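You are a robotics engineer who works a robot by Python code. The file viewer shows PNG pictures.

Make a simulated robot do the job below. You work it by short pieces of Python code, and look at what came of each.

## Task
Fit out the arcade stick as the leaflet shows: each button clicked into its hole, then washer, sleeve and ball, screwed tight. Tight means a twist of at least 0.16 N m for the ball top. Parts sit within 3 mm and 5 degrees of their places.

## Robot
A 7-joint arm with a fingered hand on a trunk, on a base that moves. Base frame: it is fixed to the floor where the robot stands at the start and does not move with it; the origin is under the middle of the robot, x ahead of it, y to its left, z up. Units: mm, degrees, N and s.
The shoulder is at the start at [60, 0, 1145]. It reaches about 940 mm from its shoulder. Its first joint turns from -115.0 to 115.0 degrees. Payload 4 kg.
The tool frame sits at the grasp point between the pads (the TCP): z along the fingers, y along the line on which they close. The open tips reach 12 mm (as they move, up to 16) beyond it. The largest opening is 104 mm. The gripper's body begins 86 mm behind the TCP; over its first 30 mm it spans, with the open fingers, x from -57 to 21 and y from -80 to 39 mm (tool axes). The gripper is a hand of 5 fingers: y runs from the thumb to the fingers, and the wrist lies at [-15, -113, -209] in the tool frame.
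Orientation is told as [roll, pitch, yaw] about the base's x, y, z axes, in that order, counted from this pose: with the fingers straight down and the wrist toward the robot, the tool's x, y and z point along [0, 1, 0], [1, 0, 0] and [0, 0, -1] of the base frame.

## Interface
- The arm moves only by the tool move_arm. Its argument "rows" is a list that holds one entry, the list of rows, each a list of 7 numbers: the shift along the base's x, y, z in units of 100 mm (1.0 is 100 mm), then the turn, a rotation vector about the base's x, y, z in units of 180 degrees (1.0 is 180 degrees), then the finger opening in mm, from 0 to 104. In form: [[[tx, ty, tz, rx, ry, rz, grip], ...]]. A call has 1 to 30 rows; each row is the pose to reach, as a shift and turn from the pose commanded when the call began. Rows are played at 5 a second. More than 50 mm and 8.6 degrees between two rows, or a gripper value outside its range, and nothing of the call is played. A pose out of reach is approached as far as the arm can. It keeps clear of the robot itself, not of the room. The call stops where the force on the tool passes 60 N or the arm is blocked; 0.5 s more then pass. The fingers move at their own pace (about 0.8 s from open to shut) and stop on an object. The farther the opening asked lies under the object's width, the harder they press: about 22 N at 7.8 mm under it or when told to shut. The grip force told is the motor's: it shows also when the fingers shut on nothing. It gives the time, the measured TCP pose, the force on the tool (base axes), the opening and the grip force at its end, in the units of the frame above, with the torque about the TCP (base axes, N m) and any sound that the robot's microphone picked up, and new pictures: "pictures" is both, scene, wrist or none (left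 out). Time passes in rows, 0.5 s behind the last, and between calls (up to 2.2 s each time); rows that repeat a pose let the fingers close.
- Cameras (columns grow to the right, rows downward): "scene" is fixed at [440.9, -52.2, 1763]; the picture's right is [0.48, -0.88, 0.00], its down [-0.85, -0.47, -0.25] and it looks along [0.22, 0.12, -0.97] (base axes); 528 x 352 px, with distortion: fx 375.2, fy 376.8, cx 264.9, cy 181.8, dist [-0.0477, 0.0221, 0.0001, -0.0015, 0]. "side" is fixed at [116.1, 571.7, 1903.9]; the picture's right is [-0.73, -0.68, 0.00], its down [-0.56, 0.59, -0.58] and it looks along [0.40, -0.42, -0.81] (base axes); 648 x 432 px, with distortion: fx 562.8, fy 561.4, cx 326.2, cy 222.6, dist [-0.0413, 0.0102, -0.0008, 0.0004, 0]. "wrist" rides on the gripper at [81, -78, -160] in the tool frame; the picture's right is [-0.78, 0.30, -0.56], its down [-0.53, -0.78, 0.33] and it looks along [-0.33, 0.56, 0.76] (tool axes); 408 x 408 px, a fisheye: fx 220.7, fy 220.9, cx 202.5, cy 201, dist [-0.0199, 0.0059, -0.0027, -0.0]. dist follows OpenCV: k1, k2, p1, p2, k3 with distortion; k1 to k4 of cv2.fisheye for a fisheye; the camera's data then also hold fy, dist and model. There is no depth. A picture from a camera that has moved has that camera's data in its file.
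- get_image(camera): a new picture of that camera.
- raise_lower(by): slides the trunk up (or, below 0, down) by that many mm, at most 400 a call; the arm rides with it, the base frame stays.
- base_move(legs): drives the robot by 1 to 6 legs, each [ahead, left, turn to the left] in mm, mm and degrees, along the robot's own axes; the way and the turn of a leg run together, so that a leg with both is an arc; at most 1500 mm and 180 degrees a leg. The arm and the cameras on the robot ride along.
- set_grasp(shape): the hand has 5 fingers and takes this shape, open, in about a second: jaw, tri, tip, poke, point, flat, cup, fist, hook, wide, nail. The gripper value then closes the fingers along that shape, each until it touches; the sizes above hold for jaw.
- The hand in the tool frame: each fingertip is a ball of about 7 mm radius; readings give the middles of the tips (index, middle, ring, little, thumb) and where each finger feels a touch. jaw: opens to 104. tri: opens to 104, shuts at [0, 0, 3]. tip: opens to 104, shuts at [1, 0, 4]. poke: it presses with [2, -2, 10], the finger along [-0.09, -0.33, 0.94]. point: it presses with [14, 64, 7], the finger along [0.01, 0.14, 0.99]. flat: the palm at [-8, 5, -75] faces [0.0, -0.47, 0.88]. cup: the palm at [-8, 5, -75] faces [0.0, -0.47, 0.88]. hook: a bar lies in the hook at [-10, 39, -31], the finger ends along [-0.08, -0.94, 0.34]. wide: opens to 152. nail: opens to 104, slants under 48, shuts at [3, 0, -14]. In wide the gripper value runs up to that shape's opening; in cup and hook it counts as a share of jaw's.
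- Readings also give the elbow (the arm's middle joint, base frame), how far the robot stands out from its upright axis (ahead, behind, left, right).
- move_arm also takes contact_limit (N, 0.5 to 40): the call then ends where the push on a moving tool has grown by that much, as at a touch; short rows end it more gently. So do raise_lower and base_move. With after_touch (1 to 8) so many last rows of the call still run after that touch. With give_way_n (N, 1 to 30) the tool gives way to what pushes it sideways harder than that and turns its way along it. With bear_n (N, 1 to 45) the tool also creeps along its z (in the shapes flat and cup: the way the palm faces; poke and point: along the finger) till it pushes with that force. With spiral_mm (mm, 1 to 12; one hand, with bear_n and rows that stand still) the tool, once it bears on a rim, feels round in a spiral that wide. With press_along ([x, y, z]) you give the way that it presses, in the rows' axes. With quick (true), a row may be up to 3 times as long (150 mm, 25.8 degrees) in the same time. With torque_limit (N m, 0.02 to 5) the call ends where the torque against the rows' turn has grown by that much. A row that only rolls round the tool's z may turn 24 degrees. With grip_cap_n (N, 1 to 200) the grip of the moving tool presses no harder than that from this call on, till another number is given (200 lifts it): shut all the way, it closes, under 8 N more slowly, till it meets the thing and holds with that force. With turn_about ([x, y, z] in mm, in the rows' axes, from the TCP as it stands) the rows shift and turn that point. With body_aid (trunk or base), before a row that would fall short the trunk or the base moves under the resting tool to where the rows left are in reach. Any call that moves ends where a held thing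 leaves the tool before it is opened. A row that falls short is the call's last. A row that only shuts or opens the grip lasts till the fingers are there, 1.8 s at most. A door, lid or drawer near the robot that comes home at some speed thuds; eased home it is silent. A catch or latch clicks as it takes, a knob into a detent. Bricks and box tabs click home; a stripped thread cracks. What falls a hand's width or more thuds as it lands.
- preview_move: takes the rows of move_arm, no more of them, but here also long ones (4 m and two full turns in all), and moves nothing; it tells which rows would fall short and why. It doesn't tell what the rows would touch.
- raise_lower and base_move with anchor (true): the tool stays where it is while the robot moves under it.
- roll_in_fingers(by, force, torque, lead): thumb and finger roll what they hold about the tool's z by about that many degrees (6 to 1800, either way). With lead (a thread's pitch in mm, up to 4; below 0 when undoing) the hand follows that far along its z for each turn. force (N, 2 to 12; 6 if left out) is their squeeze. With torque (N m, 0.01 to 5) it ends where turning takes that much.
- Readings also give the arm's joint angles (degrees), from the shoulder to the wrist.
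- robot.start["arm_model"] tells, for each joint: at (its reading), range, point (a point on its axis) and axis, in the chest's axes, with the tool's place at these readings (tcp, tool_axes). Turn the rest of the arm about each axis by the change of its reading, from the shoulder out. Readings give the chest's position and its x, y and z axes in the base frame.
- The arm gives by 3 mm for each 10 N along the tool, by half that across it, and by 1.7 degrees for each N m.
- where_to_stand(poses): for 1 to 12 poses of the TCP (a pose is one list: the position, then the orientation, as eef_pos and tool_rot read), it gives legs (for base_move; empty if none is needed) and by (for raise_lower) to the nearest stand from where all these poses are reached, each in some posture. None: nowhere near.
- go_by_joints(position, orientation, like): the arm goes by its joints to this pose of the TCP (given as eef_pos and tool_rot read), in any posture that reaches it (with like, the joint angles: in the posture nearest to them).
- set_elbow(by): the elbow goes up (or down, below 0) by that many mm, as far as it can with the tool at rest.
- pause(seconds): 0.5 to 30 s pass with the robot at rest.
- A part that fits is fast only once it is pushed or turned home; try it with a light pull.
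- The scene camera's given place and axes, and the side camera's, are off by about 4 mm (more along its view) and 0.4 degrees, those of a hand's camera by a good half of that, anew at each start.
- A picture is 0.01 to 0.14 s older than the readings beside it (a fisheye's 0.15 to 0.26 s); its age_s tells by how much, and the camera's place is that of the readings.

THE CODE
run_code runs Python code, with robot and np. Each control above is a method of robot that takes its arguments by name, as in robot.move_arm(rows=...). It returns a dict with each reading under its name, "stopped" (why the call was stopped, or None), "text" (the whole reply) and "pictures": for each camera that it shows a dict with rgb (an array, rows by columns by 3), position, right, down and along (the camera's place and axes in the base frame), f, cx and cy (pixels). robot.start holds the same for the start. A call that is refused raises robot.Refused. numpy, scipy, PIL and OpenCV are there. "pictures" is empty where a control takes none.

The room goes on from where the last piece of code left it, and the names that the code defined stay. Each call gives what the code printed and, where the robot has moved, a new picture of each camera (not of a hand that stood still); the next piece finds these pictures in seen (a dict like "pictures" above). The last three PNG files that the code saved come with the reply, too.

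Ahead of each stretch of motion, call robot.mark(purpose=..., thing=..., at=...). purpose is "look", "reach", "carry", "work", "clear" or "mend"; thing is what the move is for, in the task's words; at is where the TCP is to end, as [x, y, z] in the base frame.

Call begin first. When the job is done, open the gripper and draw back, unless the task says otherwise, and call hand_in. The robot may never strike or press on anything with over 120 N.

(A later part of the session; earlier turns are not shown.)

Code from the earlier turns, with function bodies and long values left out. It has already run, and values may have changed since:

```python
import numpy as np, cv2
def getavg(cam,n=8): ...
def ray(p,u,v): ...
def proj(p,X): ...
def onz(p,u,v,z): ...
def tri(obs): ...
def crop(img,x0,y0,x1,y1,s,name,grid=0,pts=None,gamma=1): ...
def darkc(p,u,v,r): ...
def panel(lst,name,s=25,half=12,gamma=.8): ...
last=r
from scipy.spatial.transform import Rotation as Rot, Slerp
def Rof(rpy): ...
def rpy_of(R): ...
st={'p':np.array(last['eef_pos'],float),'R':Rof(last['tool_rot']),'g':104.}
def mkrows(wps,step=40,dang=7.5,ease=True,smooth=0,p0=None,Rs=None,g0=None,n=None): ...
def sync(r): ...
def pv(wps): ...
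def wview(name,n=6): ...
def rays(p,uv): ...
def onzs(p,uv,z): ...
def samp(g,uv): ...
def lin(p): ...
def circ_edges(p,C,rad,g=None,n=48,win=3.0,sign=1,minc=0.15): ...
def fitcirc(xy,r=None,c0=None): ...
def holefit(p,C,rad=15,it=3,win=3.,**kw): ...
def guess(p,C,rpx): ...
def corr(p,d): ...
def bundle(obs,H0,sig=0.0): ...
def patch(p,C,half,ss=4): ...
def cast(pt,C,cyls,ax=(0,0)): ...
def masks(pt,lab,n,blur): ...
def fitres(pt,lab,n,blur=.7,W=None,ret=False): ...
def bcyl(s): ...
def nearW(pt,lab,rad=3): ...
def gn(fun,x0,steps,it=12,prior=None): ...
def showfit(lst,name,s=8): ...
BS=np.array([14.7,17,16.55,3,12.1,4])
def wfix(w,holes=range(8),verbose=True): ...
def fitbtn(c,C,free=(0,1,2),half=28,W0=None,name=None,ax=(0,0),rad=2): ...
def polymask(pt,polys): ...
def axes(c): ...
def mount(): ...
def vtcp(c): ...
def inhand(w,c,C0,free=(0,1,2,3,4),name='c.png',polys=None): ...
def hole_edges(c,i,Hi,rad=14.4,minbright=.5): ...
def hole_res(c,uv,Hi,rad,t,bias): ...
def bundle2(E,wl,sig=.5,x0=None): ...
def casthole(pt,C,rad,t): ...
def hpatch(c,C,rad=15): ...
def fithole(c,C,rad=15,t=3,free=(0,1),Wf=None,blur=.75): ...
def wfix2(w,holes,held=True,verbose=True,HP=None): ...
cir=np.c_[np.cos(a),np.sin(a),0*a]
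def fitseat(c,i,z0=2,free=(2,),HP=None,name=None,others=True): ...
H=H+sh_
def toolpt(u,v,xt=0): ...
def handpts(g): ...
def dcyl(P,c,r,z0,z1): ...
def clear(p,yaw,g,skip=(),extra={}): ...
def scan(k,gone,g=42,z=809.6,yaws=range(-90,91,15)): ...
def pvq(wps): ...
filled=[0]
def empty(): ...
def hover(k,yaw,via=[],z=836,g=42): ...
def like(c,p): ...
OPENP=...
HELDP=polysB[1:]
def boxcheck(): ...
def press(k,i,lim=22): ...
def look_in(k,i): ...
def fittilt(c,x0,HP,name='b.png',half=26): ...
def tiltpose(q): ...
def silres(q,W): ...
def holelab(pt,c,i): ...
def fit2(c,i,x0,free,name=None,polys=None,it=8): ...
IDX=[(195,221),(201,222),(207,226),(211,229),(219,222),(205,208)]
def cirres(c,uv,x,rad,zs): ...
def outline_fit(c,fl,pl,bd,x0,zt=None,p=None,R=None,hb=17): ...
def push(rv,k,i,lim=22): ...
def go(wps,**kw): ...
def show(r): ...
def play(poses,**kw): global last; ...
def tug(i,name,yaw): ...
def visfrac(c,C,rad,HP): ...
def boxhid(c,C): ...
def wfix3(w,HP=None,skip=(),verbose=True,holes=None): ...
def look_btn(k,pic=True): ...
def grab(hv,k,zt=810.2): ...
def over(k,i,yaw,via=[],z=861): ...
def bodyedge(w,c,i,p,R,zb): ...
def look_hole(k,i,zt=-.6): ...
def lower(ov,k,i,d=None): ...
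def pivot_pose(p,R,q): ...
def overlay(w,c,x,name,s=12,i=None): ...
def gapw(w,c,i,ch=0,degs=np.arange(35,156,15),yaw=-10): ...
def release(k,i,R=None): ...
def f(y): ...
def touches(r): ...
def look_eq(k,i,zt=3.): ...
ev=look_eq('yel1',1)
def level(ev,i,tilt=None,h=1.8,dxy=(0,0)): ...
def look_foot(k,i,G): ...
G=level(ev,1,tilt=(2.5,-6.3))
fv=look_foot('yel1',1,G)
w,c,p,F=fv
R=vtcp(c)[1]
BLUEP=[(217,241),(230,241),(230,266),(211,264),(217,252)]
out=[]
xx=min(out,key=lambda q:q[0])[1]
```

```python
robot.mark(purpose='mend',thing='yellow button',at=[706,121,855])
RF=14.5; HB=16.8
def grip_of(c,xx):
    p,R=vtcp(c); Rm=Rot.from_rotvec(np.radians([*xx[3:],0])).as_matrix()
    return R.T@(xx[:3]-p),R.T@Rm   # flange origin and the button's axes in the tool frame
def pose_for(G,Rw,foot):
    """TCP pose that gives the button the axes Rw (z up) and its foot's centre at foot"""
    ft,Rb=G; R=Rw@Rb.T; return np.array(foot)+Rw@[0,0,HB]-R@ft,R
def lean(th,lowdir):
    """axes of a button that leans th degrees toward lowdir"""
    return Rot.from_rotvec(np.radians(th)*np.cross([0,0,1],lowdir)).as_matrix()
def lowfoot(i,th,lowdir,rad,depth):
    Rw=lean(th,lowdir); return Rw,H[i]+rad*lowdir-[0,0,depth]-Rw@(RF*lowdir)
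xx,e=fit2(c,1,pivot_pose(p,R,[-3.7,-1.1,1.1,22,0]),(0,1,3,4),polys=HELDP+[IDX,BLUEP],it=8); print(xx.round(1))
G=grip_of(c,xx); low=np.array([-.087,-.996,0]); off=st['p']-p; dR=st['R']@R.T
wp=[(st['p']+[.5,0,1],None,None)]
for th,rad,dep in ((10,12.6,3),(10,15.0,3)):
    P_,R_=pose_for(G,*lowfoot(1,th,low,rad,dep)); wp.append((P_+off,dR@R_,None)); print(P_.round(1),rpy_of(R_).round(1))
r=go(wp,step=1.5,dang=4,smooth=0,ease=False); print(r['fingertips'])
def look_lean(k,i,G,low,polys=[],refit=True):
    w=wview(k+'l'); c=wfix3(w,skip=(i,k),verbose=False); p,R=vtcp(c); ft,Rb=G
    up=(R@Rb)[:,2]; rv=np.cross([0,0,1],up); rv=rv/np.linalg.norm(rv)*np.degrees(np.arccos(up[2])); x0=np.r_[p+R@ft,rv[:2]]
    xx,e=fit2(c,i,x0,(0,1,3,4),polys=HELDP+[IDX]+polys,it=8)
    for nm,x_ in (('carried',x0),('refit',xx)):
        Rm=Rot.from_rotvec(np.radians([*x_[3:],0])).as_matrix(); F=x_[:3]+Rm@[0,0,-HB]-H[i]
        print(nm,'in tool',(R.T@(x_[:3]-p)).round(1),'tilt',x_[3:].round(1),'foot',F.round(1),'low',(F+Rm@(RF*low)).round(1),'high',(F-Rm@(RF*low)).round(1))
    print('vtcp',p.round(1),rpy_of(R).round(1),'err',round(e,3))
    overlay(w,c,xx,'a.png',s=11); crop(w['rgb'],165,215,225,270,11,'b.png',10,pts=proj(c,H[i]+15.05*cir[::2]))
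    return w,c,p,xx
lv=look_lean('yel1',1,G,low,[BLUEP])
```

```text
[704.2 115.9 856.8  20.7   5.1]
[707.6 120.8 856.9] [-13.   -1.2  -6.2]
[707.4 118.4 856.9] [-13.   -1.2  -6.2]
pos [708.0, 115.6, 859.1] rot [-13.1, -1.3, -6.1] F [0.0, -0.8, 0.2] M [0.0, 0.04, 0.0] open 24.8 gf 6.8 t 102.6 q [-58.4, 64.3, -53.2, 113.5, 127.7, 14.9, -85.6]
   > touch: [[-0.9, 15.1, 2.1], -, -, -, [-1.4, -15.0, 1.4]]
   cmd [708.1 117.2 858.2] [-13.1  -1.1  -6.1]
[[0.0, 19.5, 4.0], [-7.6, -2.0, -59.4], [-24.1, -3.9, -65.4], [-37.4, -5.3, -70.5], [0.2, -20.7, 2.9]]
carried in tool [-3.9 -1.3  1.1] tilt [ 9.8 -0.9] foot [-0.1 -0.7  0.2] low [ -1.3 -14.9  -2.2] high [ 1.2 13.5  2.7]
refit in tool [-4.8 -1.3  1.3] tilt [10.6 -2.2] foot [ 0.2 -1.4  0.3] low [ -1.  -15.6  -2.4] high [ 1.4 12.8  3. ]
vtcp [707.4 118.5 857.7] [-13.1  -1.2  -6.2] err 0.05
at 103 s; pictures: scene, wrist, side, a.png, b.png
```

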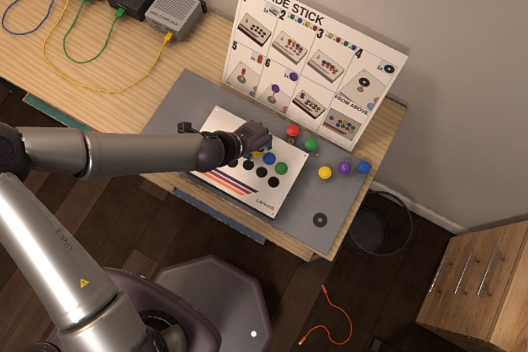

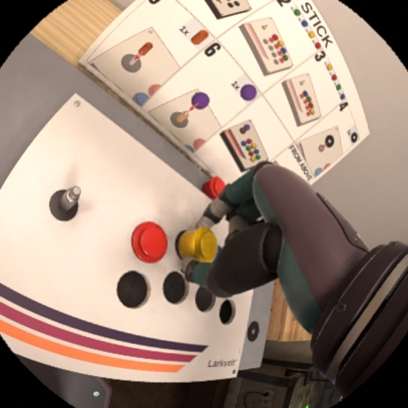

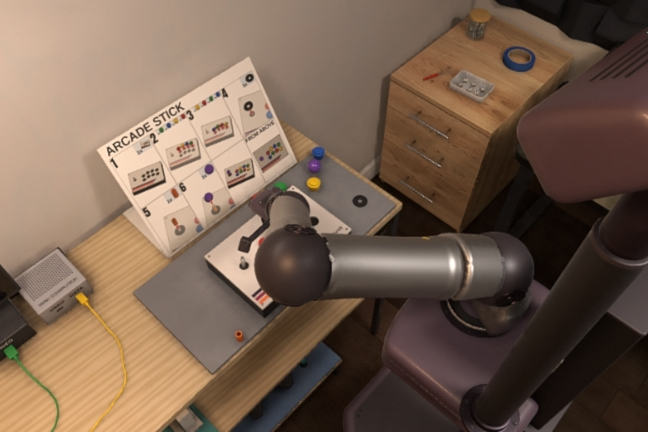

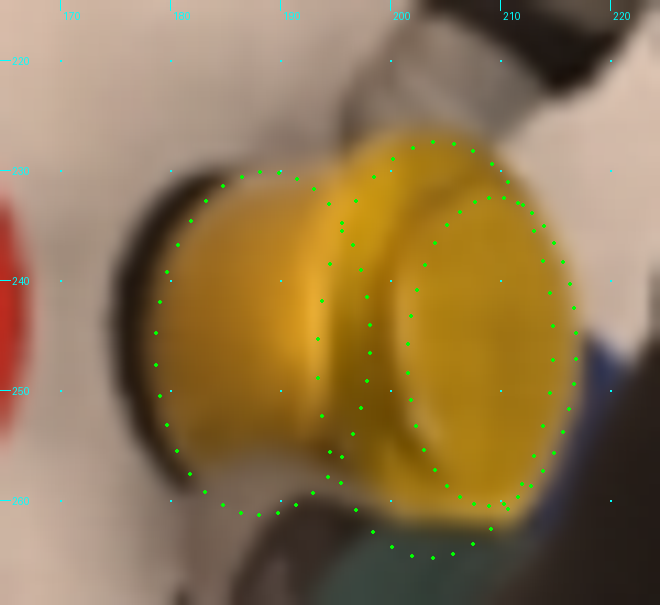

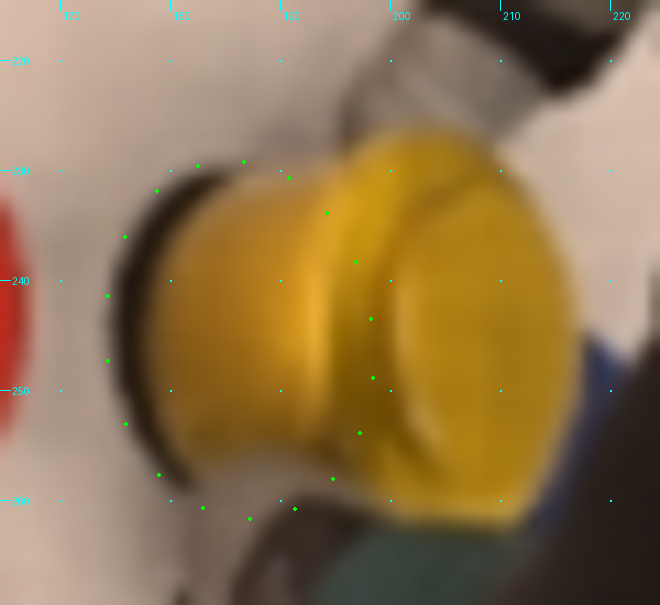

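```python
w,c,p,xx=lv; R=vtcp(c)[1]; off=st['p']-p; dR=st['R']@R.T
P_,R_=pose_for(G,*lowfoot(1,9,low,15.4,3.5))
r=go([(P_+off,dR@R_,None)],n=2,ease=False); print(r['fingertips'])
lv=look_lean('yel1',1,G,low,[BLUEP])
```

```text
pos [705.8, 117.7, 857.1] rot [-13.9, -1.1, -6.1] F [-0.1, 0.9, 1.6] M [0.0, -0.01, 0.01] open 24.8 gf 7.1 t 103.3 q [-58.4, 64.2, -52.6, 113.1, 127.1, 13.7, -85.4]
   > touch: [[-0.5, 14.8, 1.5], -, -, -, [-0.6, -15.1, 1.3]]
   cmd [708.1 117.1 856.7] [-13.9  -1.1  -6. ]
[[0.0, 19.5, 4.0], [-7.6, -2.0, -59.4], [-24.1, -3.9, -65.4], [-37.4, -5.3, -70.5], [0.2, -20.7, 2.9]]
carried in tool [-3.9 -1.3  1.1] tilt [ 9.1 -0.8] foot [-0.  -1.7 -0.8] low [ -1.3 -15.9  -3.1] high [ 1.2 12.6  1.5]
refit in tool [-5.  -1.5  1.4] tilt [ 9.4 -2.8] foot [ 0.2 -2.6 -0.7] low [ -1.  -16.9  -3.2] high [ 1.5 11.6  1.7]
vtcp [707.5 117.7 856.6] [-13.9  -1.2  -6.2] err 0.051
at 103 s; pictures: scene, wrist, side, a.png, b.png
```

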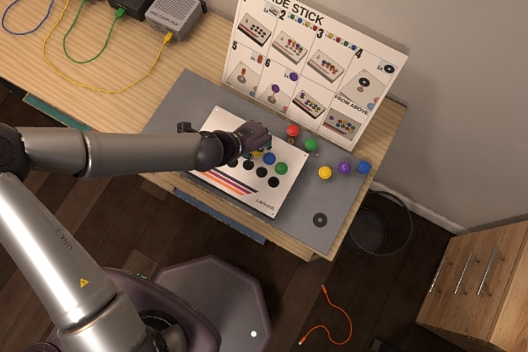

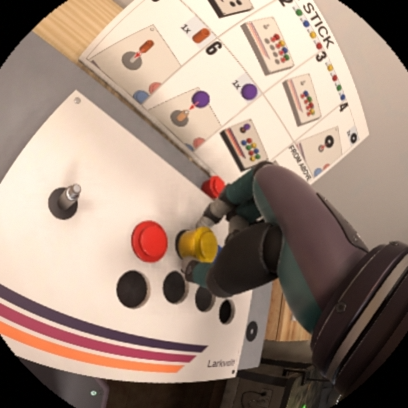

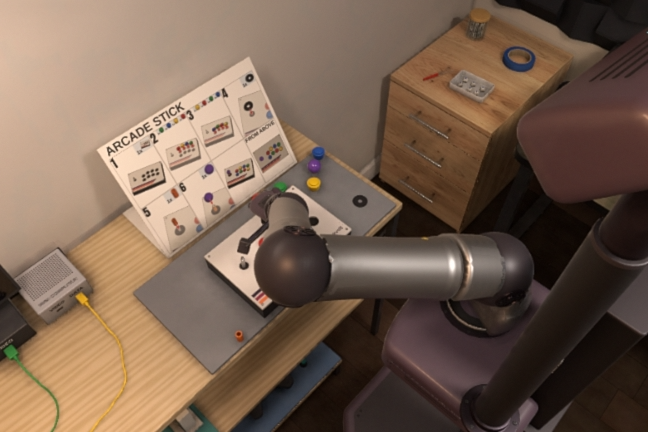

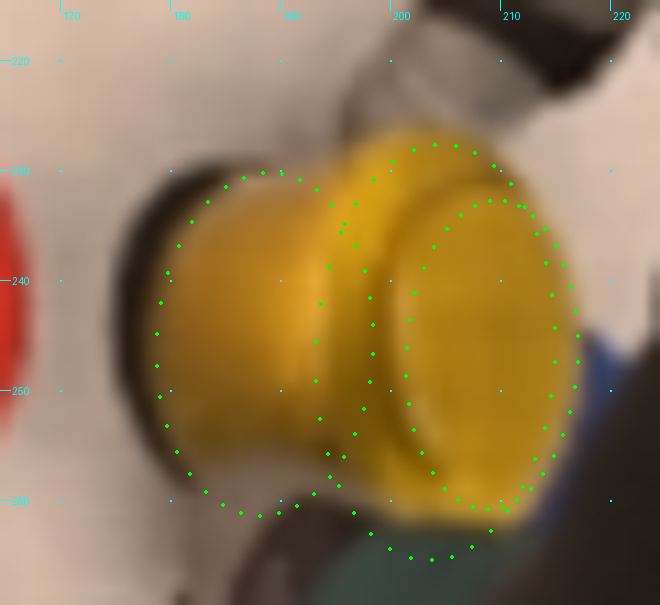

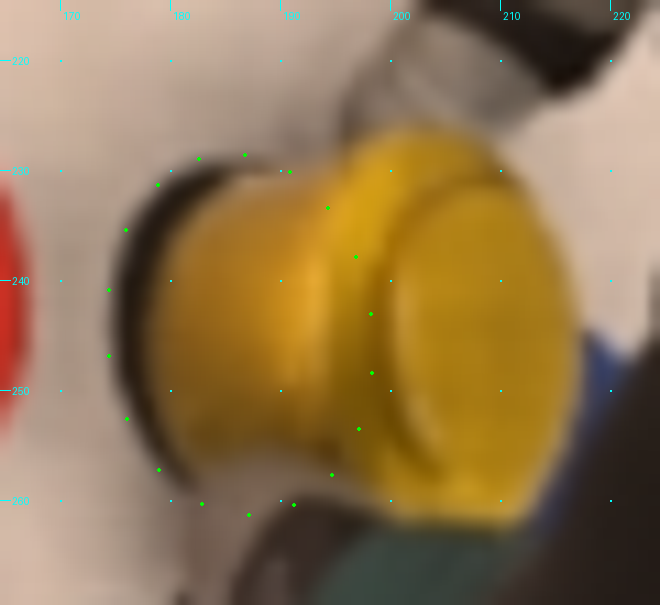

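```python
w,c,p,xx=lv; R=vtcp(c)[1]
d=c['position']-xx[:3]; x1=xx.copy(); x1[:3]+=d/d[2]*2.1; x1[3:]=[9.3,-1.8]
G=grip_of(c,x1); print(G[0].round(1)); Rm=Rot.from_rotvec(np.radians([*x1[3:],0])).as_matrix(); F=x1[:3]+Rm@[0,0,-HB]-H[1]; print('foot',F.round(1),'low',(F+Rm@(RF*low)).round(1))
off=st['p']-p; dR=st['R']@R.T; wp=[]
for th,rad,dep in ((9,14.8,2.6),(4.5,15.0,2.6),(0,15.0,2.6)):
    P_,R_=pose_for(G,*lowfoot(1,th,low,rad,dep)); wp.append((P_+off,dR@R_,None)); print(P_.round(1),rpy_of(R_).round(1))
r=go(wp,step=1.5,dang=2.5,smooth=0,ease=False); print(r['fingertips'])
lv=look_lean('yel1',1,G,low,[BLUEP])
```

```text
[-3.6 -2.7 -1.1]
foot [-1.1 -0.6  1.4] low [ -2.3 -14.9  -1. ]
[708.8 117.9 854.9] [-14.4  -0.2  -6.1]
[708.8 119.  853.7] [-18.9  -0.3  -6.1]
[708.9 120.2 852.4] [-23.3  -0.4  -6. ]
pos [710.5, 120.5, 853.7] rot [-23.4, -0.5, -6.3] F [-0.8, 3.0, 5.2] M [0.03, 0.15, 0.0] open 24.6 gf 7.4 t 104.8 q [-56.0, 61.2, -44.3, 109.0, 119.8, -2.9, -84.8]
   > touch: [[-1.3, 14.7, 2.1], -, -, -, [2.2, -18.8, 6.3]]
   cmd [709.6 119.5 852.4] [-23.4  -0.3  -5.9]
[[0.0, 19.5, 4.0], [-7.6, -2.0, -59.4], [-24.1, -3.9, -65.4], [-37.4, -5.3, -70.5], [0.2, -20.7, 2.9]]
carried in tool [-3.6 -2.7 -1.1] tilt [ 0.1 -0.1] foot [-0.1 -0.1 -1.5] low [ -1.4 -14.5  -1.5] high [ 1.1 14.4 -1.4]
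refit in tool [-3.5 -2.2 -1.2] tilt [1.5 3.5] foot [-0.7  0.4 -1.4] low [ -2.  -14.   -1.7] high [ 0.6 14.9 -1.1]
vtcp [708.9 120.6 853.5] [-23.2  -0.5  -6.2] err 0.061
at 105 s; pictures: scene, wrist, side, a.png, b.png
```

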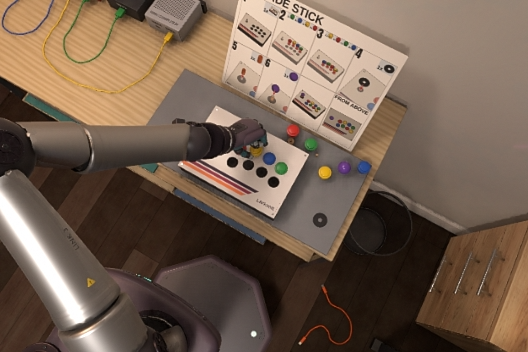

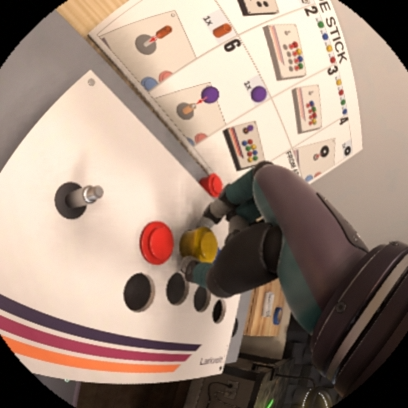

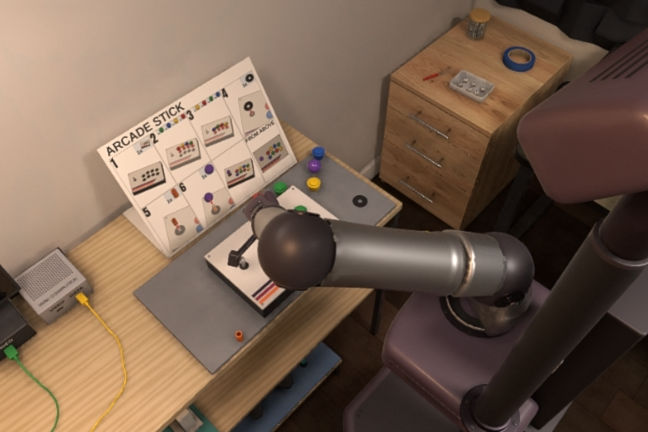

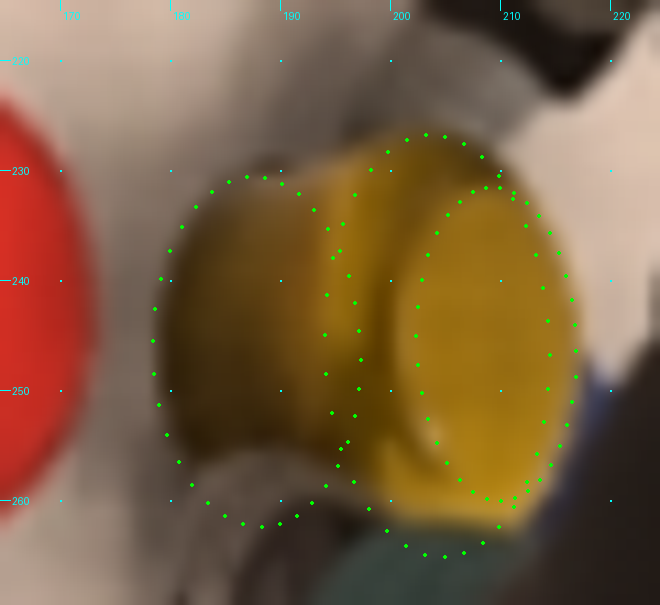

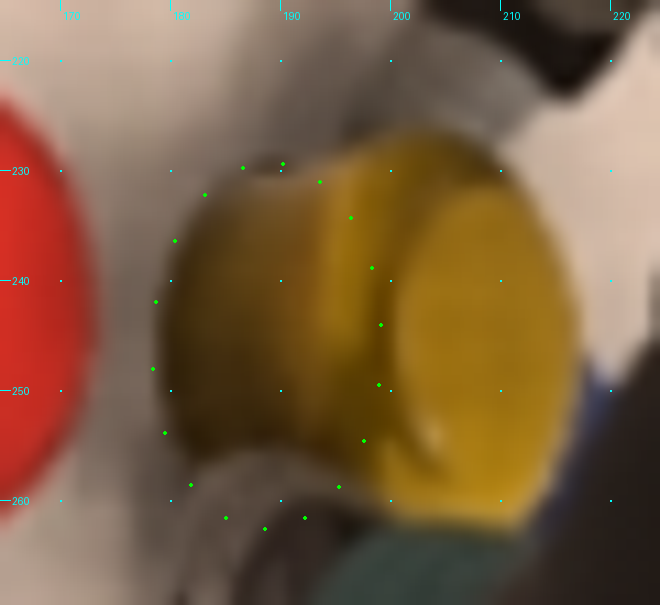

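```python
w,c,p,xx=lv; R=vtcp(c)[1]; F=p+R@G[0]+R@G[1]@[0,0,-HB]
dRot=Rot.from_rotvec(np.radians([-2.5,2.0,0])).as_matrix()
t=st['p']+(F+dRot@(p-F))-p+[0,-.3,-.3]
r=go([(t,dRot@st['R'],None)],n=2,ease=False); print(r['fingertips'])
lv=look_lean('yel1',1,G,low,[BLUEP])
```

```text
pos [711.3, 119.8, 854.0] rot [-26.0, 1.0, -5.9] F [-1.0, 0.8, 7.3] M [0.02, -0.12, -0.03] open 26.1 gf 6.8 t 105.8 q [-51.5, 58.4, -38.0, 107.0, 118.6, -9.7, -89.1]
   > touch: [[0.4, 17.1, 6.7], -, -, -, [-0.7, -16.6, 1.1]]
   cmd [710.1 119.9 851.9] [-26.1   1.5  -5.9]
[[-0.9, 18.0, 3.1], [-7.6, -2.0, -59.4], [-24.1, -3.9, -65.4], [-37.4, -5.3, -70.5], [-0.7, -21.2, 3.2]]
carried in tool [-3.6 -2.7 -1.1] tilt [-2.5  1.8] foot [ 1.1 -0.4 -1.6] low [ -0.2 -14.9  -1. ] high [ 2.3 14.  -2.3]
refit in tool [-3.1 -3.5 -1.4] tilt [-3.6  3.5] foot [-0.2 -0.1 -1.6] low [ -1.4 -14.5  -0.6] high [ 1.  14.3 -2.6]
vtcp [710.5 120.9 853.1] [-26.    1.1  -5.9] err 0.074
at 106 s; pictures: scene, wrist, side, a.png, b.png
```

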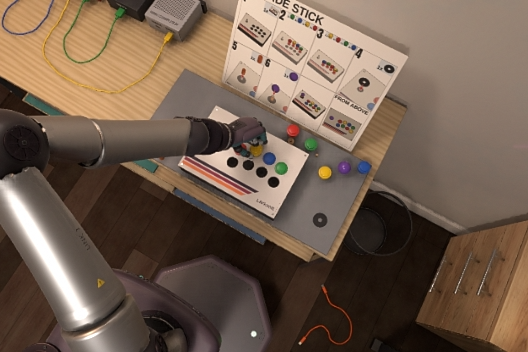

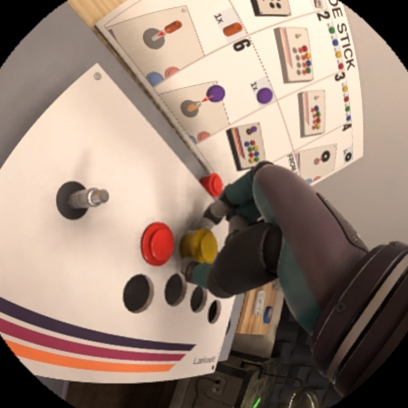

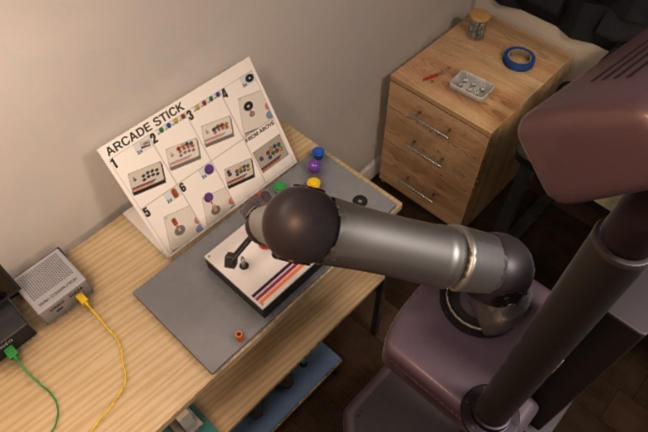

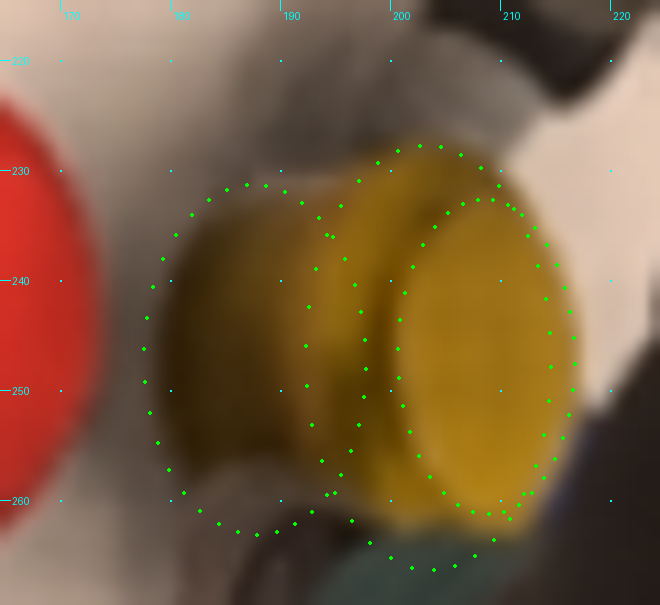

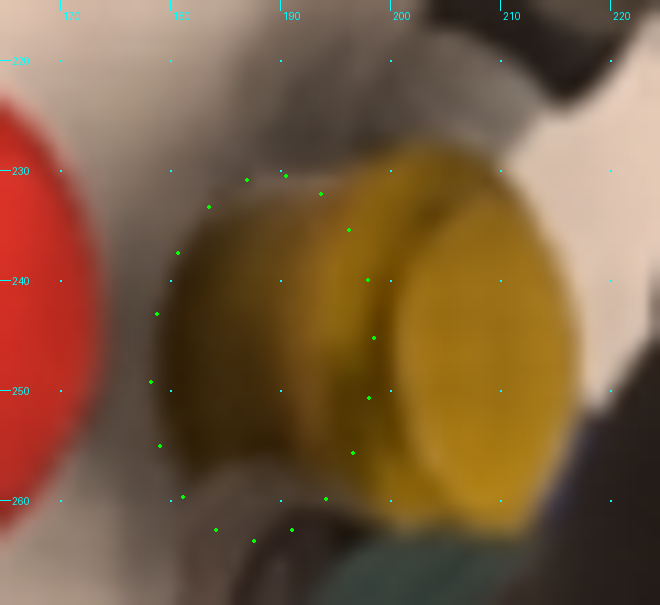

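```python
R=st['R']; t=st['p']+[-.6,0,1.2]
r=play([(t,R,20),(t,R,44)]); show(r)
w=wview('yrel'); crop(w['rgb'],150,205,240,285,8,'a.png',10,gamma=.7)
```

```text
pos [708.9, 119.7, 854.4] rot [-26.3, 1.0, -5.9] F [-0.8, -0.5, 3.8] M [-0.01, -0.18, 0.05] open 48.0 gf 0.1 t 107.5 q [-52.0, 58.5, -38.6, 107.4, 118.3, -9.5, -88.6]
   > touch: [[3.2, 34.8, 12.5], -, -, -, -]
at 107 s; pictures: scene, wrist, side, a.png
```

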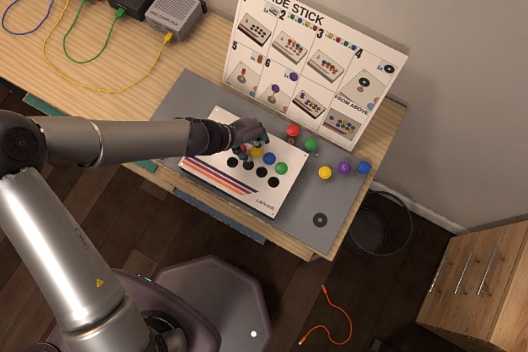

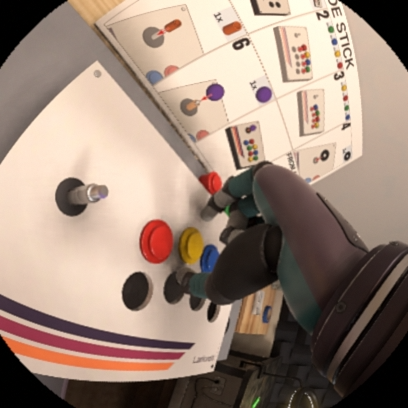

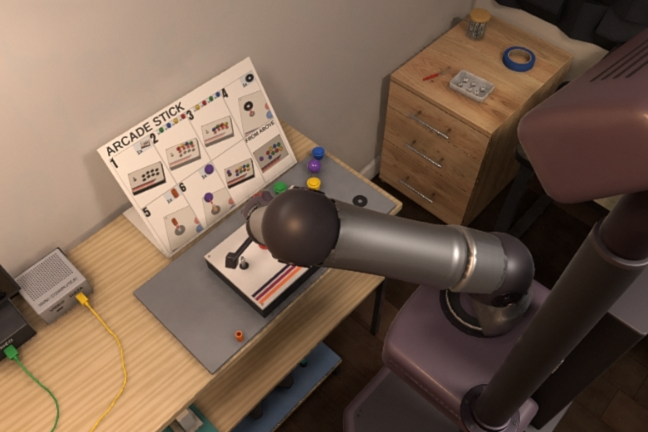

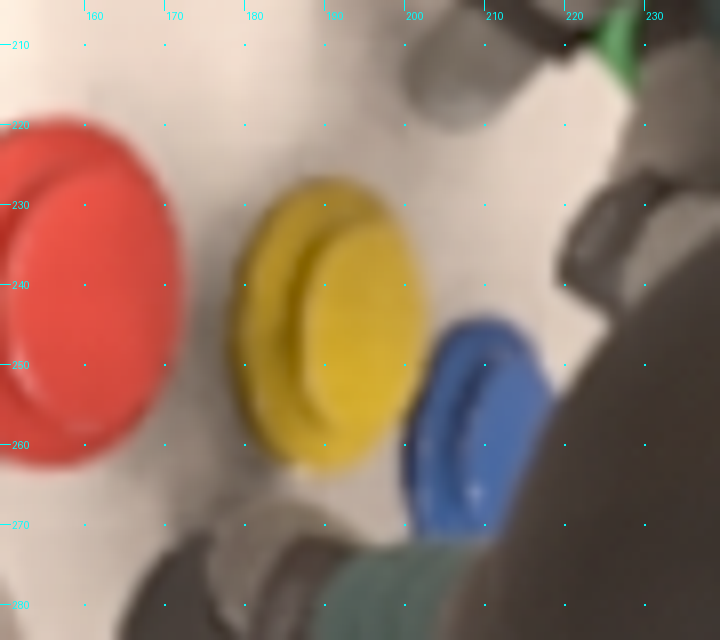

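```python
c=wfix3(w,OPENP,skip=(1,0),verbose=False)
print('yellow',fitseat(c,1,HP=OPENP),'red',fitseat(c,0,HP=OPENP),'blue',fitseat(c,2,HP=OPENP))
def push2(k,i,yaw,lim=22):
    robot.mark(purpose='work',thing=k[:-1].replace('yel','yellow')+' button',at=[float(v) for v in (*H[i,:2].round(),858)])
    q=st['p']; t=H[i]+[-.3,.3,0]; R=Rof([0,0,yaw]); ang=np.degrees(Rot.from_matrix(R@st['R'].T).magnitude())
    if ang>9: go([([q[0],q[1],866],None,None),([t[0],t[1],869],R,30)],step=14,smooth=.3,post=[3],quiet=True)
    else: go([([t[0],t[1],869],R,None)],n=2,ease=False,post=[3],quiet=True)
    r=go([([t[0],t[1],843],None,3)],step=3,ease=False,contact_limit=lim)
    if i not in filled: filled.append(i)
    return 'snap' in r['text']
print(push2('yel1',1,-5))
```

```text
yellow (array([0.  , 0.  , 1.37]), 0.041) red (array([0.  , 0.  , 0.08]), 0.035) blue (array([0.  , 0.  , 1.52]), 0.024)
pos [707.7, 119.5, 862.3] rot [0.3, -1.0, -5.4] F [-2.5, 0.3, 3.8] M [0.01, -0.03, 0.0] open 3.9 gf 0.1 t 113.2 q [-51.2, 61.9, -52.5, 116.3, 133.7, 30.3, -91.3]
   > touch: [[4.5, 9.7, 12.5], -, -, -, [-0.5, -12.5, 11.0]]
   > heard: snap
   > stopped in row 8: the force on the tool changed by as much as was asked; the commanded pose now lies on the row's line, as far along as the tool got
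   cmd [707.7 119.5 862.3] [ 0.3 -1.  -5.4]
True
at 113 s; pictures: scene, wrist, side
```

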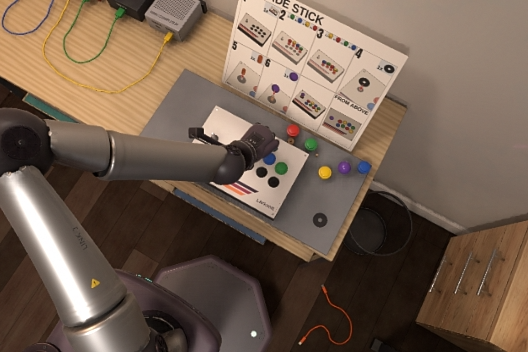

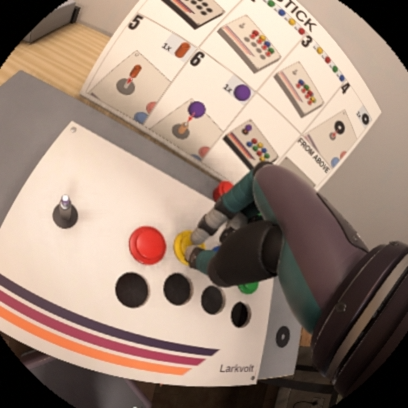

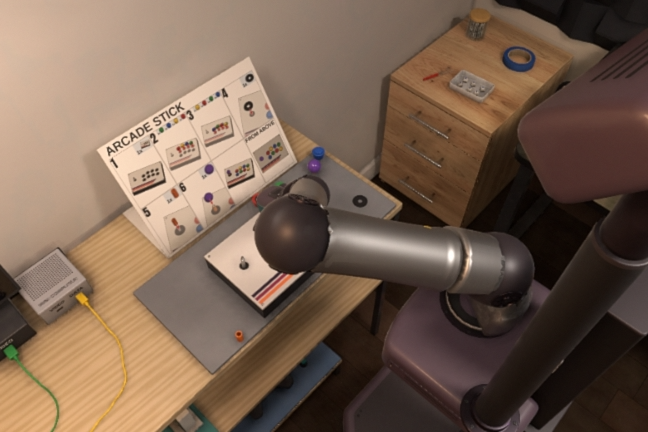

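```python
robot.mark(purpose='work',thing='red button',at=[692,157,850])
go([([708,119.5,874],None,None),([700,140,880],[0,0,-5],30)],step=20,quiet=True)
r=robot.set_grasp(shape='nail'); last=r; st['g']=104.; print(r['fingertips'],r['opening'])
r=go([([*H[0,:2],872],[0,0,-5],30)],n=3,post=[30]); print(r['fingertips'])
w=wview('nail'); c=wfix3(w,OPENP,skip=(0,)); p,R=vtcp(c); print(p)
crop(w['rgb'],150,190,270,310,9,'a.png',10,gamma=.8,pts=proj(c,p+w['tips']@R.T))
```

```text
[[0.3, 57.0, 2.9], [-9.1, -4.2, -47.0], [-25.2, -7.0, -55.0], [-35.7, -7.9, -61.9], [0.1, -58.0, 2.0]] 97.5
pos [693.0, 154.6, 870.5] rot [0.0, 0.1, -5.0] F [-0.5, -0.5, -0.5] M [-0.02, -0.02, 0.01] open 34.8 gf 0.7 t 116.6 q [-56.2, 57.7, -50.9, 117.5, 130.4, 24.1, -87.4]
   cmd [691.9 157.1 872. ] [ 0.  0. -5.]
[[1.2, 24.9, -13.7], [-9.1, -4.2, -47.0], [-25.2, -7.0, -55.0], [-35.7, -7.9, -61.9], [1.5, -24.3, -15.7]]
fix [(4, [1.5, -0.1]), (7, [2.1, -0.5])] [-0.43  1.26 -0.24 -0.11 -0.01  0.08]
[691.71908426 155.0560004  870.23040866]
at 117 s; pictures: scene, wrist, side, a.png
```

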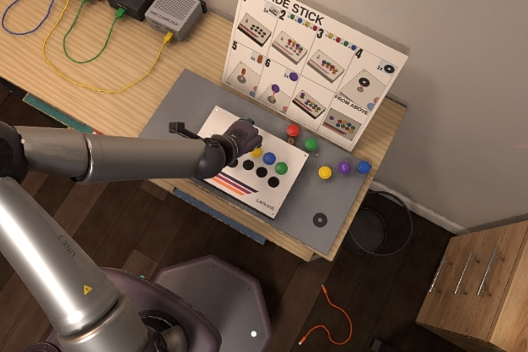

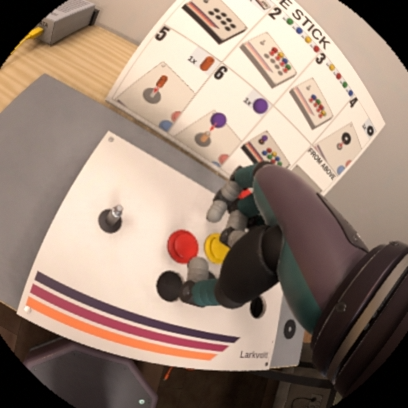

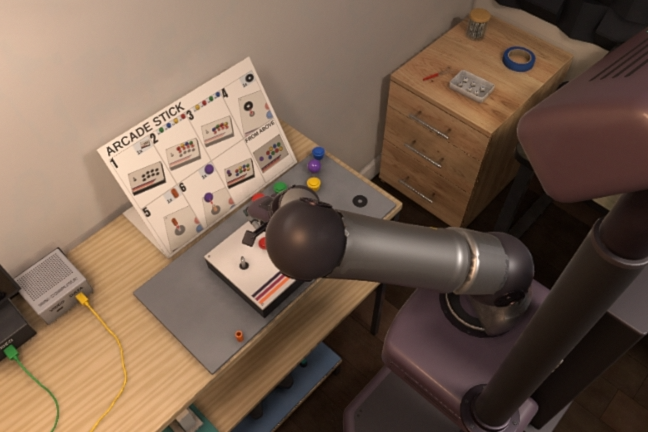

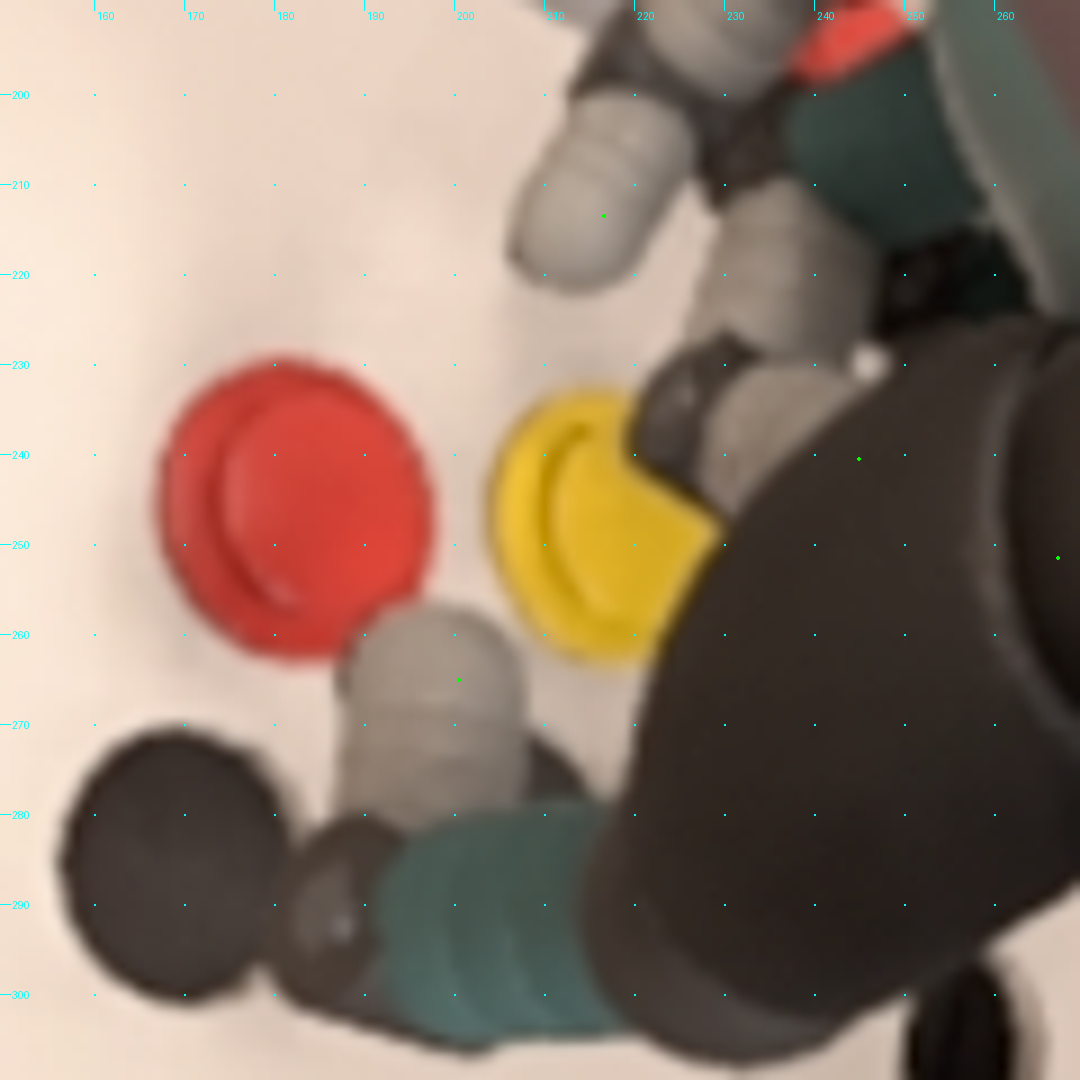

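```python
off=st['p']-p; t=H[0]-1.3*R[:,0]+off
r=go([([t[0],t[1],848+off[2]],None,26)],step=15,quiet=True)
r=go([([t[0],t[1],830+off[2]],None,26)],step=3,ease=False,contact_limit=2.5); print(r['fingertips'])
w=wview('nail2'); c=wfix3(w,OPENP,skip=(0,1),verbose=False); p,R=vtcp(c); print(p)
crop(w['rgb'],170,190,270,300,9,'a.png',10,gamma=.7,pts=proj(c,p+w['tips']@R.T))
```

```text
pos [693.8, 156.2, 838.7] rot [0.0, 0.1, -5.0] F [1.5, -0.2, 1.4] M [-0.01, 0.0, 0.03] open 26.1 gf 0.1 t 119.3 q [-56.8, 64.9, -50.7, 115.9, 136.7, 27.4, -88.3]
   > touch: [[4.9, 16.5, -6.5], -, -, -, -]
   > stopped in row 5: the force on the tool changed by as much as was asked; the commanded pose now lies on the row's line, as far along as the tool got
   cmd [693.8 156.2 838.7] [-0.   0.1 -5. ]
[[2.3, 19.9, -13.8], [-9.1, -4.2, -47.0], [-25.2, -7.1, -56.1], [-36.8, -8.9, -62.2], [1.9, -21.3, -15.2]]
[693.22367831 156.84101271 837.10046075]
at 119 s; pictures: scene, wrist, side, a.png
```

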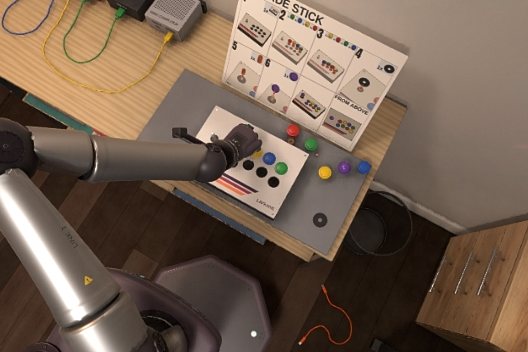

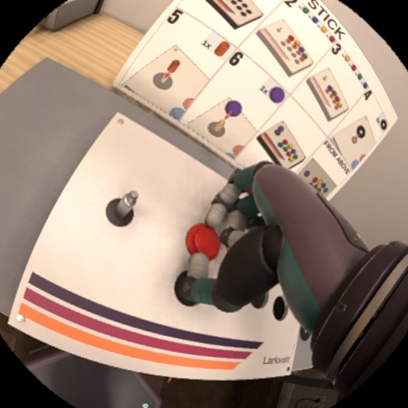

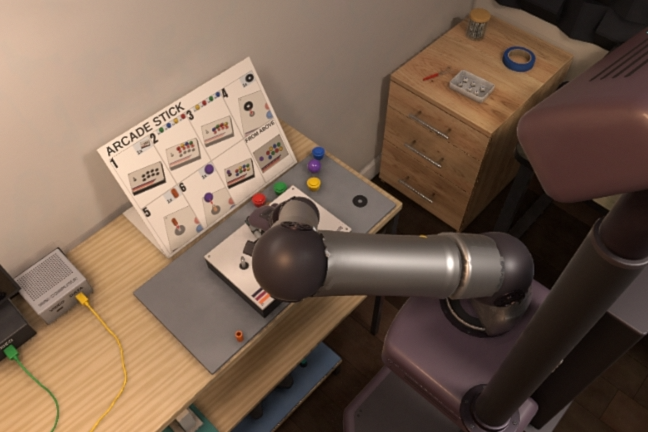

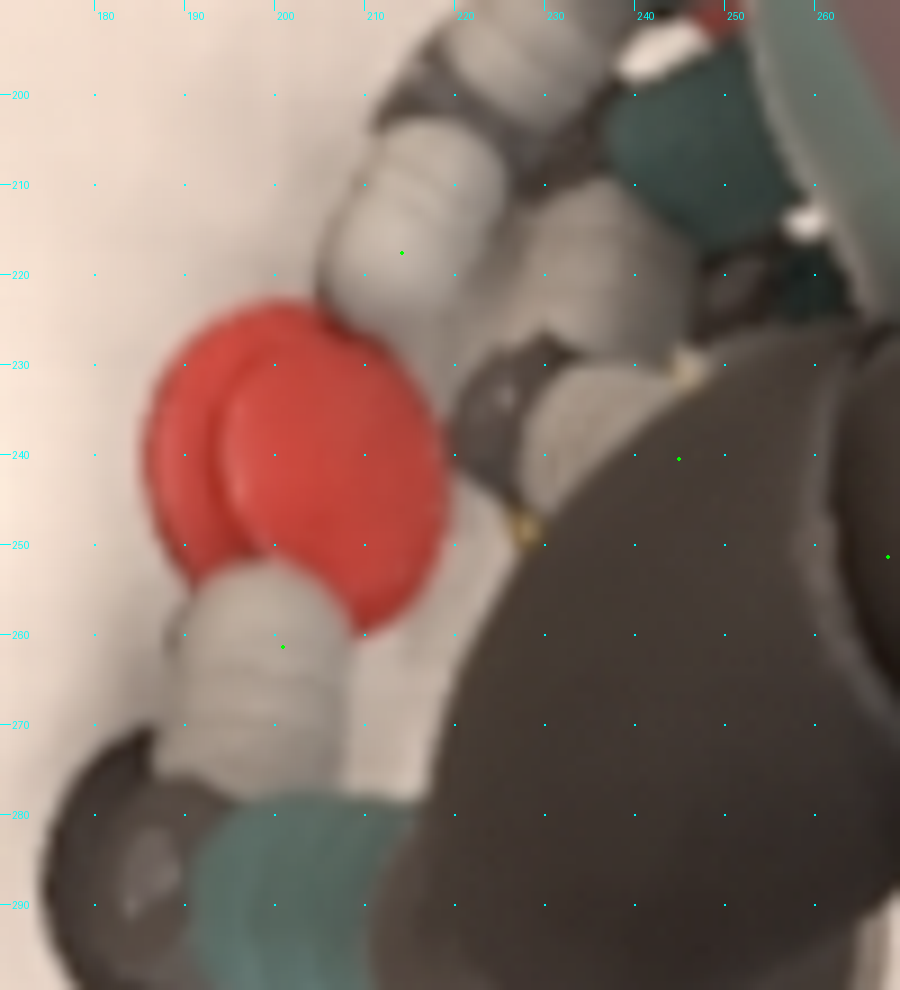

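```python
def pull():
    r=play([(st['p'],st['R'],10)],grip_cap_n=12); show(r); F0=r['contact_force'][2]; z0=r['eef_pos'][2]
    r=go([(st['p']+[0,0,6],None,None)],n=6,ease=False,contact_limit=6)
    w=wview('pull'); crop(w['rgb'],170,200,250,280,6,'pull.png',10,gamma=.7)
    return r
r=pull()
```

```text
pos [693.8, 154.3, 840.3] rot [0.0, 0.1, -5.1] F [2.6, -0.6, 1.7] M [0.04, 0.04, 0.0] open 19.1 gf 12.1 t 120.7 q [-56.7, 64.8, -50.7, 115.9, 136.6, 27.4, -88.3]
   > mean force: [2.41, -0.4, 2.86]
   > touch: [[-0.5, 12.0, -8.1], -, -, -, [0.4, -12.4, -8.4]]
pos [693.3, 155.2, 840.7] rot [0.0, 0.2, -5.1] F [2.0, -1.1, -1.7] M [0.0, 0.04, 0.0] open 18.3 gf 11.9 t 122.3 q [-56.7, 64.6, -50.7, 115.9, 136.2, 27.3, -88.1]
   > touch: [[0.0, 10.9, -8.2], -, -, -, [0.6, -13.2, -8.1]]
   > stopped in row 5: the force on the tool changed by as much as was asked; the commanded pose now lies on the row's line, as far along as the tool got
   cmd [693.3 155.2 840.7] [ 0.   0.2 -5.1]
at 122 s; pictures: scene, wrist, side, pull.png
```

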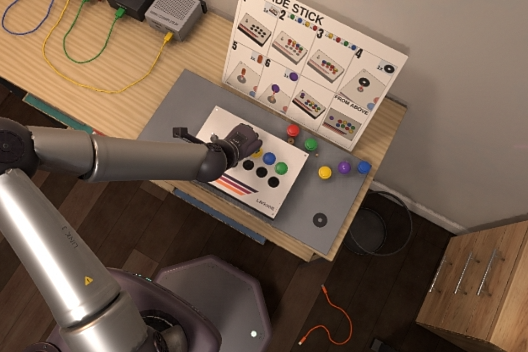

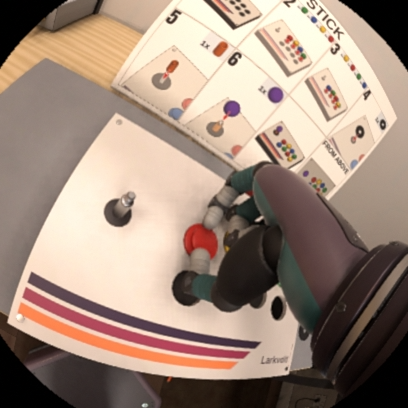

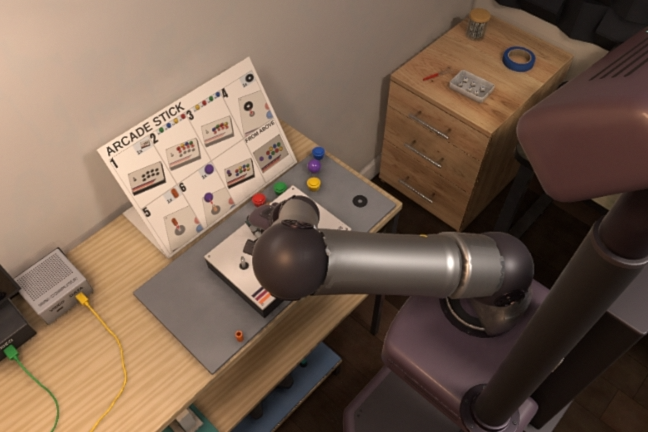

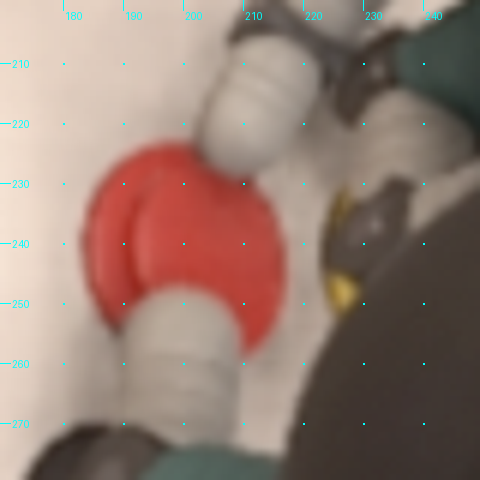

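```python
def nailtest(i,name,yaw):
    robot.mark(purpose='work',thing=name+' button',at=[float(v) for v in (*H[i,:2].round(),838)])
    q=st['p']; R=Rof([0,0,yaw]); t=H[i]-2.0*R[:,0]+[.3,-.3,0]; m=(q+t)/2
    ps=[(q,st['R'],27),([q[0],q[1],848],st['R'],27),([m[0],m[1],851],R,27),([t[0],t[1],849],R,27),([t[0],t[1],843],R,27)]
    play(ps); r=go([([t[0],t[1],832],None,27)],step=3,ease=False,contact_limit=2.5)
    r=play([(st['p'],st['R'],10)],grip_cap_n=12); show(r)
    r=go([(st['p']+[0,0,7],None,None)],n=6,ease=False,contact_limit=8)
    w=wview('pull'); crop(w['rgb'],170,200,250,280,5,'pull%d.png'%i,10,gamma=.7)
    return bool(r.get('stopped')) and 'force' in r['stopped']
for i,nm in ((1,'yellow'),(2,'blue'),(3,'green')):
    ok=nailtest(i,nm,-5); print(nm,'holds' if ok else 'CHECK')
    if not ok: break
```

```text
pos [706.8, 116.2, 839.1] rot [0.1, -0.1, -5.1] F [0.7, -1.2, 2.2] M [-0.01, -0.06, -0.02] open 26.3 gf 0.0 t 125.8 q [-51.5, 67.0, -52.7, 115.3, 135.9, 33.1, -90.4]
   > touch: [[6.2, 16.2, -6.7], -, -, -, -]
   > stopped in row 4: the force on the tool changed by as much as was asked; the commanded pose now lies on the row's line, as far along as the tool got
   cmd [706.8 116.2 839.1] [ 0.1 -0.1 -5.1]
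pos [708.1, 115.7, 838.8] rot [0.2, -0.1, -5.1] F [4.3, -1.0, 1.8] M [-0.03, 0.02, -0.02] open 20.5 gf 8.8 t 127.0 q [-51.4, 66.9, -52.7, 115.2, 135.7, 33.0, -90.3]
   > mean force: [2.34, -0.58, 1.97]
   > touch: [[1.9, 13.3, -9.0], -, -, -, [-0.2, -11.6, -9.4]]
pos [706.5, 115.5, 842.5] rot [0.1, 0.0, -5.1] F [3.5, -1.3, 0.0] M [0.04, 0.03, -0.04] open 19.0 gf 12.0 t 128.8 q [-51.4, 66.4, -52.8, 115.3, 134.9, 32.7, -90.0]
   > touch: [[-1.3, 14.4, -7.1], -, -, -, [-0.8, -11.1, -8.1]]
   > stopped in row 6: the force on the tool changed by as much as was asked; the commanded pose now lies on the row's line, as far along as the tool got
   cmd [706.5 115.5 842.5] [ 0.1  0.  -5.1]
yellow holds
pos [705.8, 77.2, 839.9] rot [0.1, -0.1, -5.0] F [0.4, 0.5, 3.2] M [0.02, -0.03, 0.01] open 26.9 gf 0.1 t 131.9 q [-47.0, 68.5, -54.5, 116.1, 135.6, 38.6, -93.3]
   > touch: [[3.6, 15.8, -7.8], -, -, -, -]
   > stopped in row 4: the force on the tool changed by as much as was asked; the commanded pose now lies on the row's line, as far along as the tool got
   cmd [705.8  77.2 839.9] [ 0.1 -0.1 -5. ]
pos [705.6, 77.3, 840.2] rot [0.1, -0.1, -5.0] F [3.4, -0.1, 0.6] M [0.02, 0.03, 0.02] open 22.7 gf 8.8 t 133.3 q [-46.9, 68.5, -54.5, 116.0, 135.4, 38.5, -93.2]
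   > mean force: [2.01, 0.4, 1.51]
   > touch: [[-0.4, 14.6, -8.9], -, -, -, [-1.3, -8.6, -9.7]]
pos [706.2, 75.9, 842.6] rot [0.0, 0.1, -5.1] F [3.5, -1.4, -6.0] M [0.03, 0.06, -0.01] open 20.2 gf 12.1 t 134.8 q [-47.1, 67.7, -54.6, 116.2, 134.5, 38.0, -92.9]
   > touch: [[-2.0, 15.1, -7.0], -, -, -, [-1.0, -9.3, -6.9]]
   cmd [705.8  77.2 846.9] [ 0.1 -0.1 -5. ]
blue CHECK
at 135 s; pictures: scene, wrist, side, pull1.png, pull2.png
```

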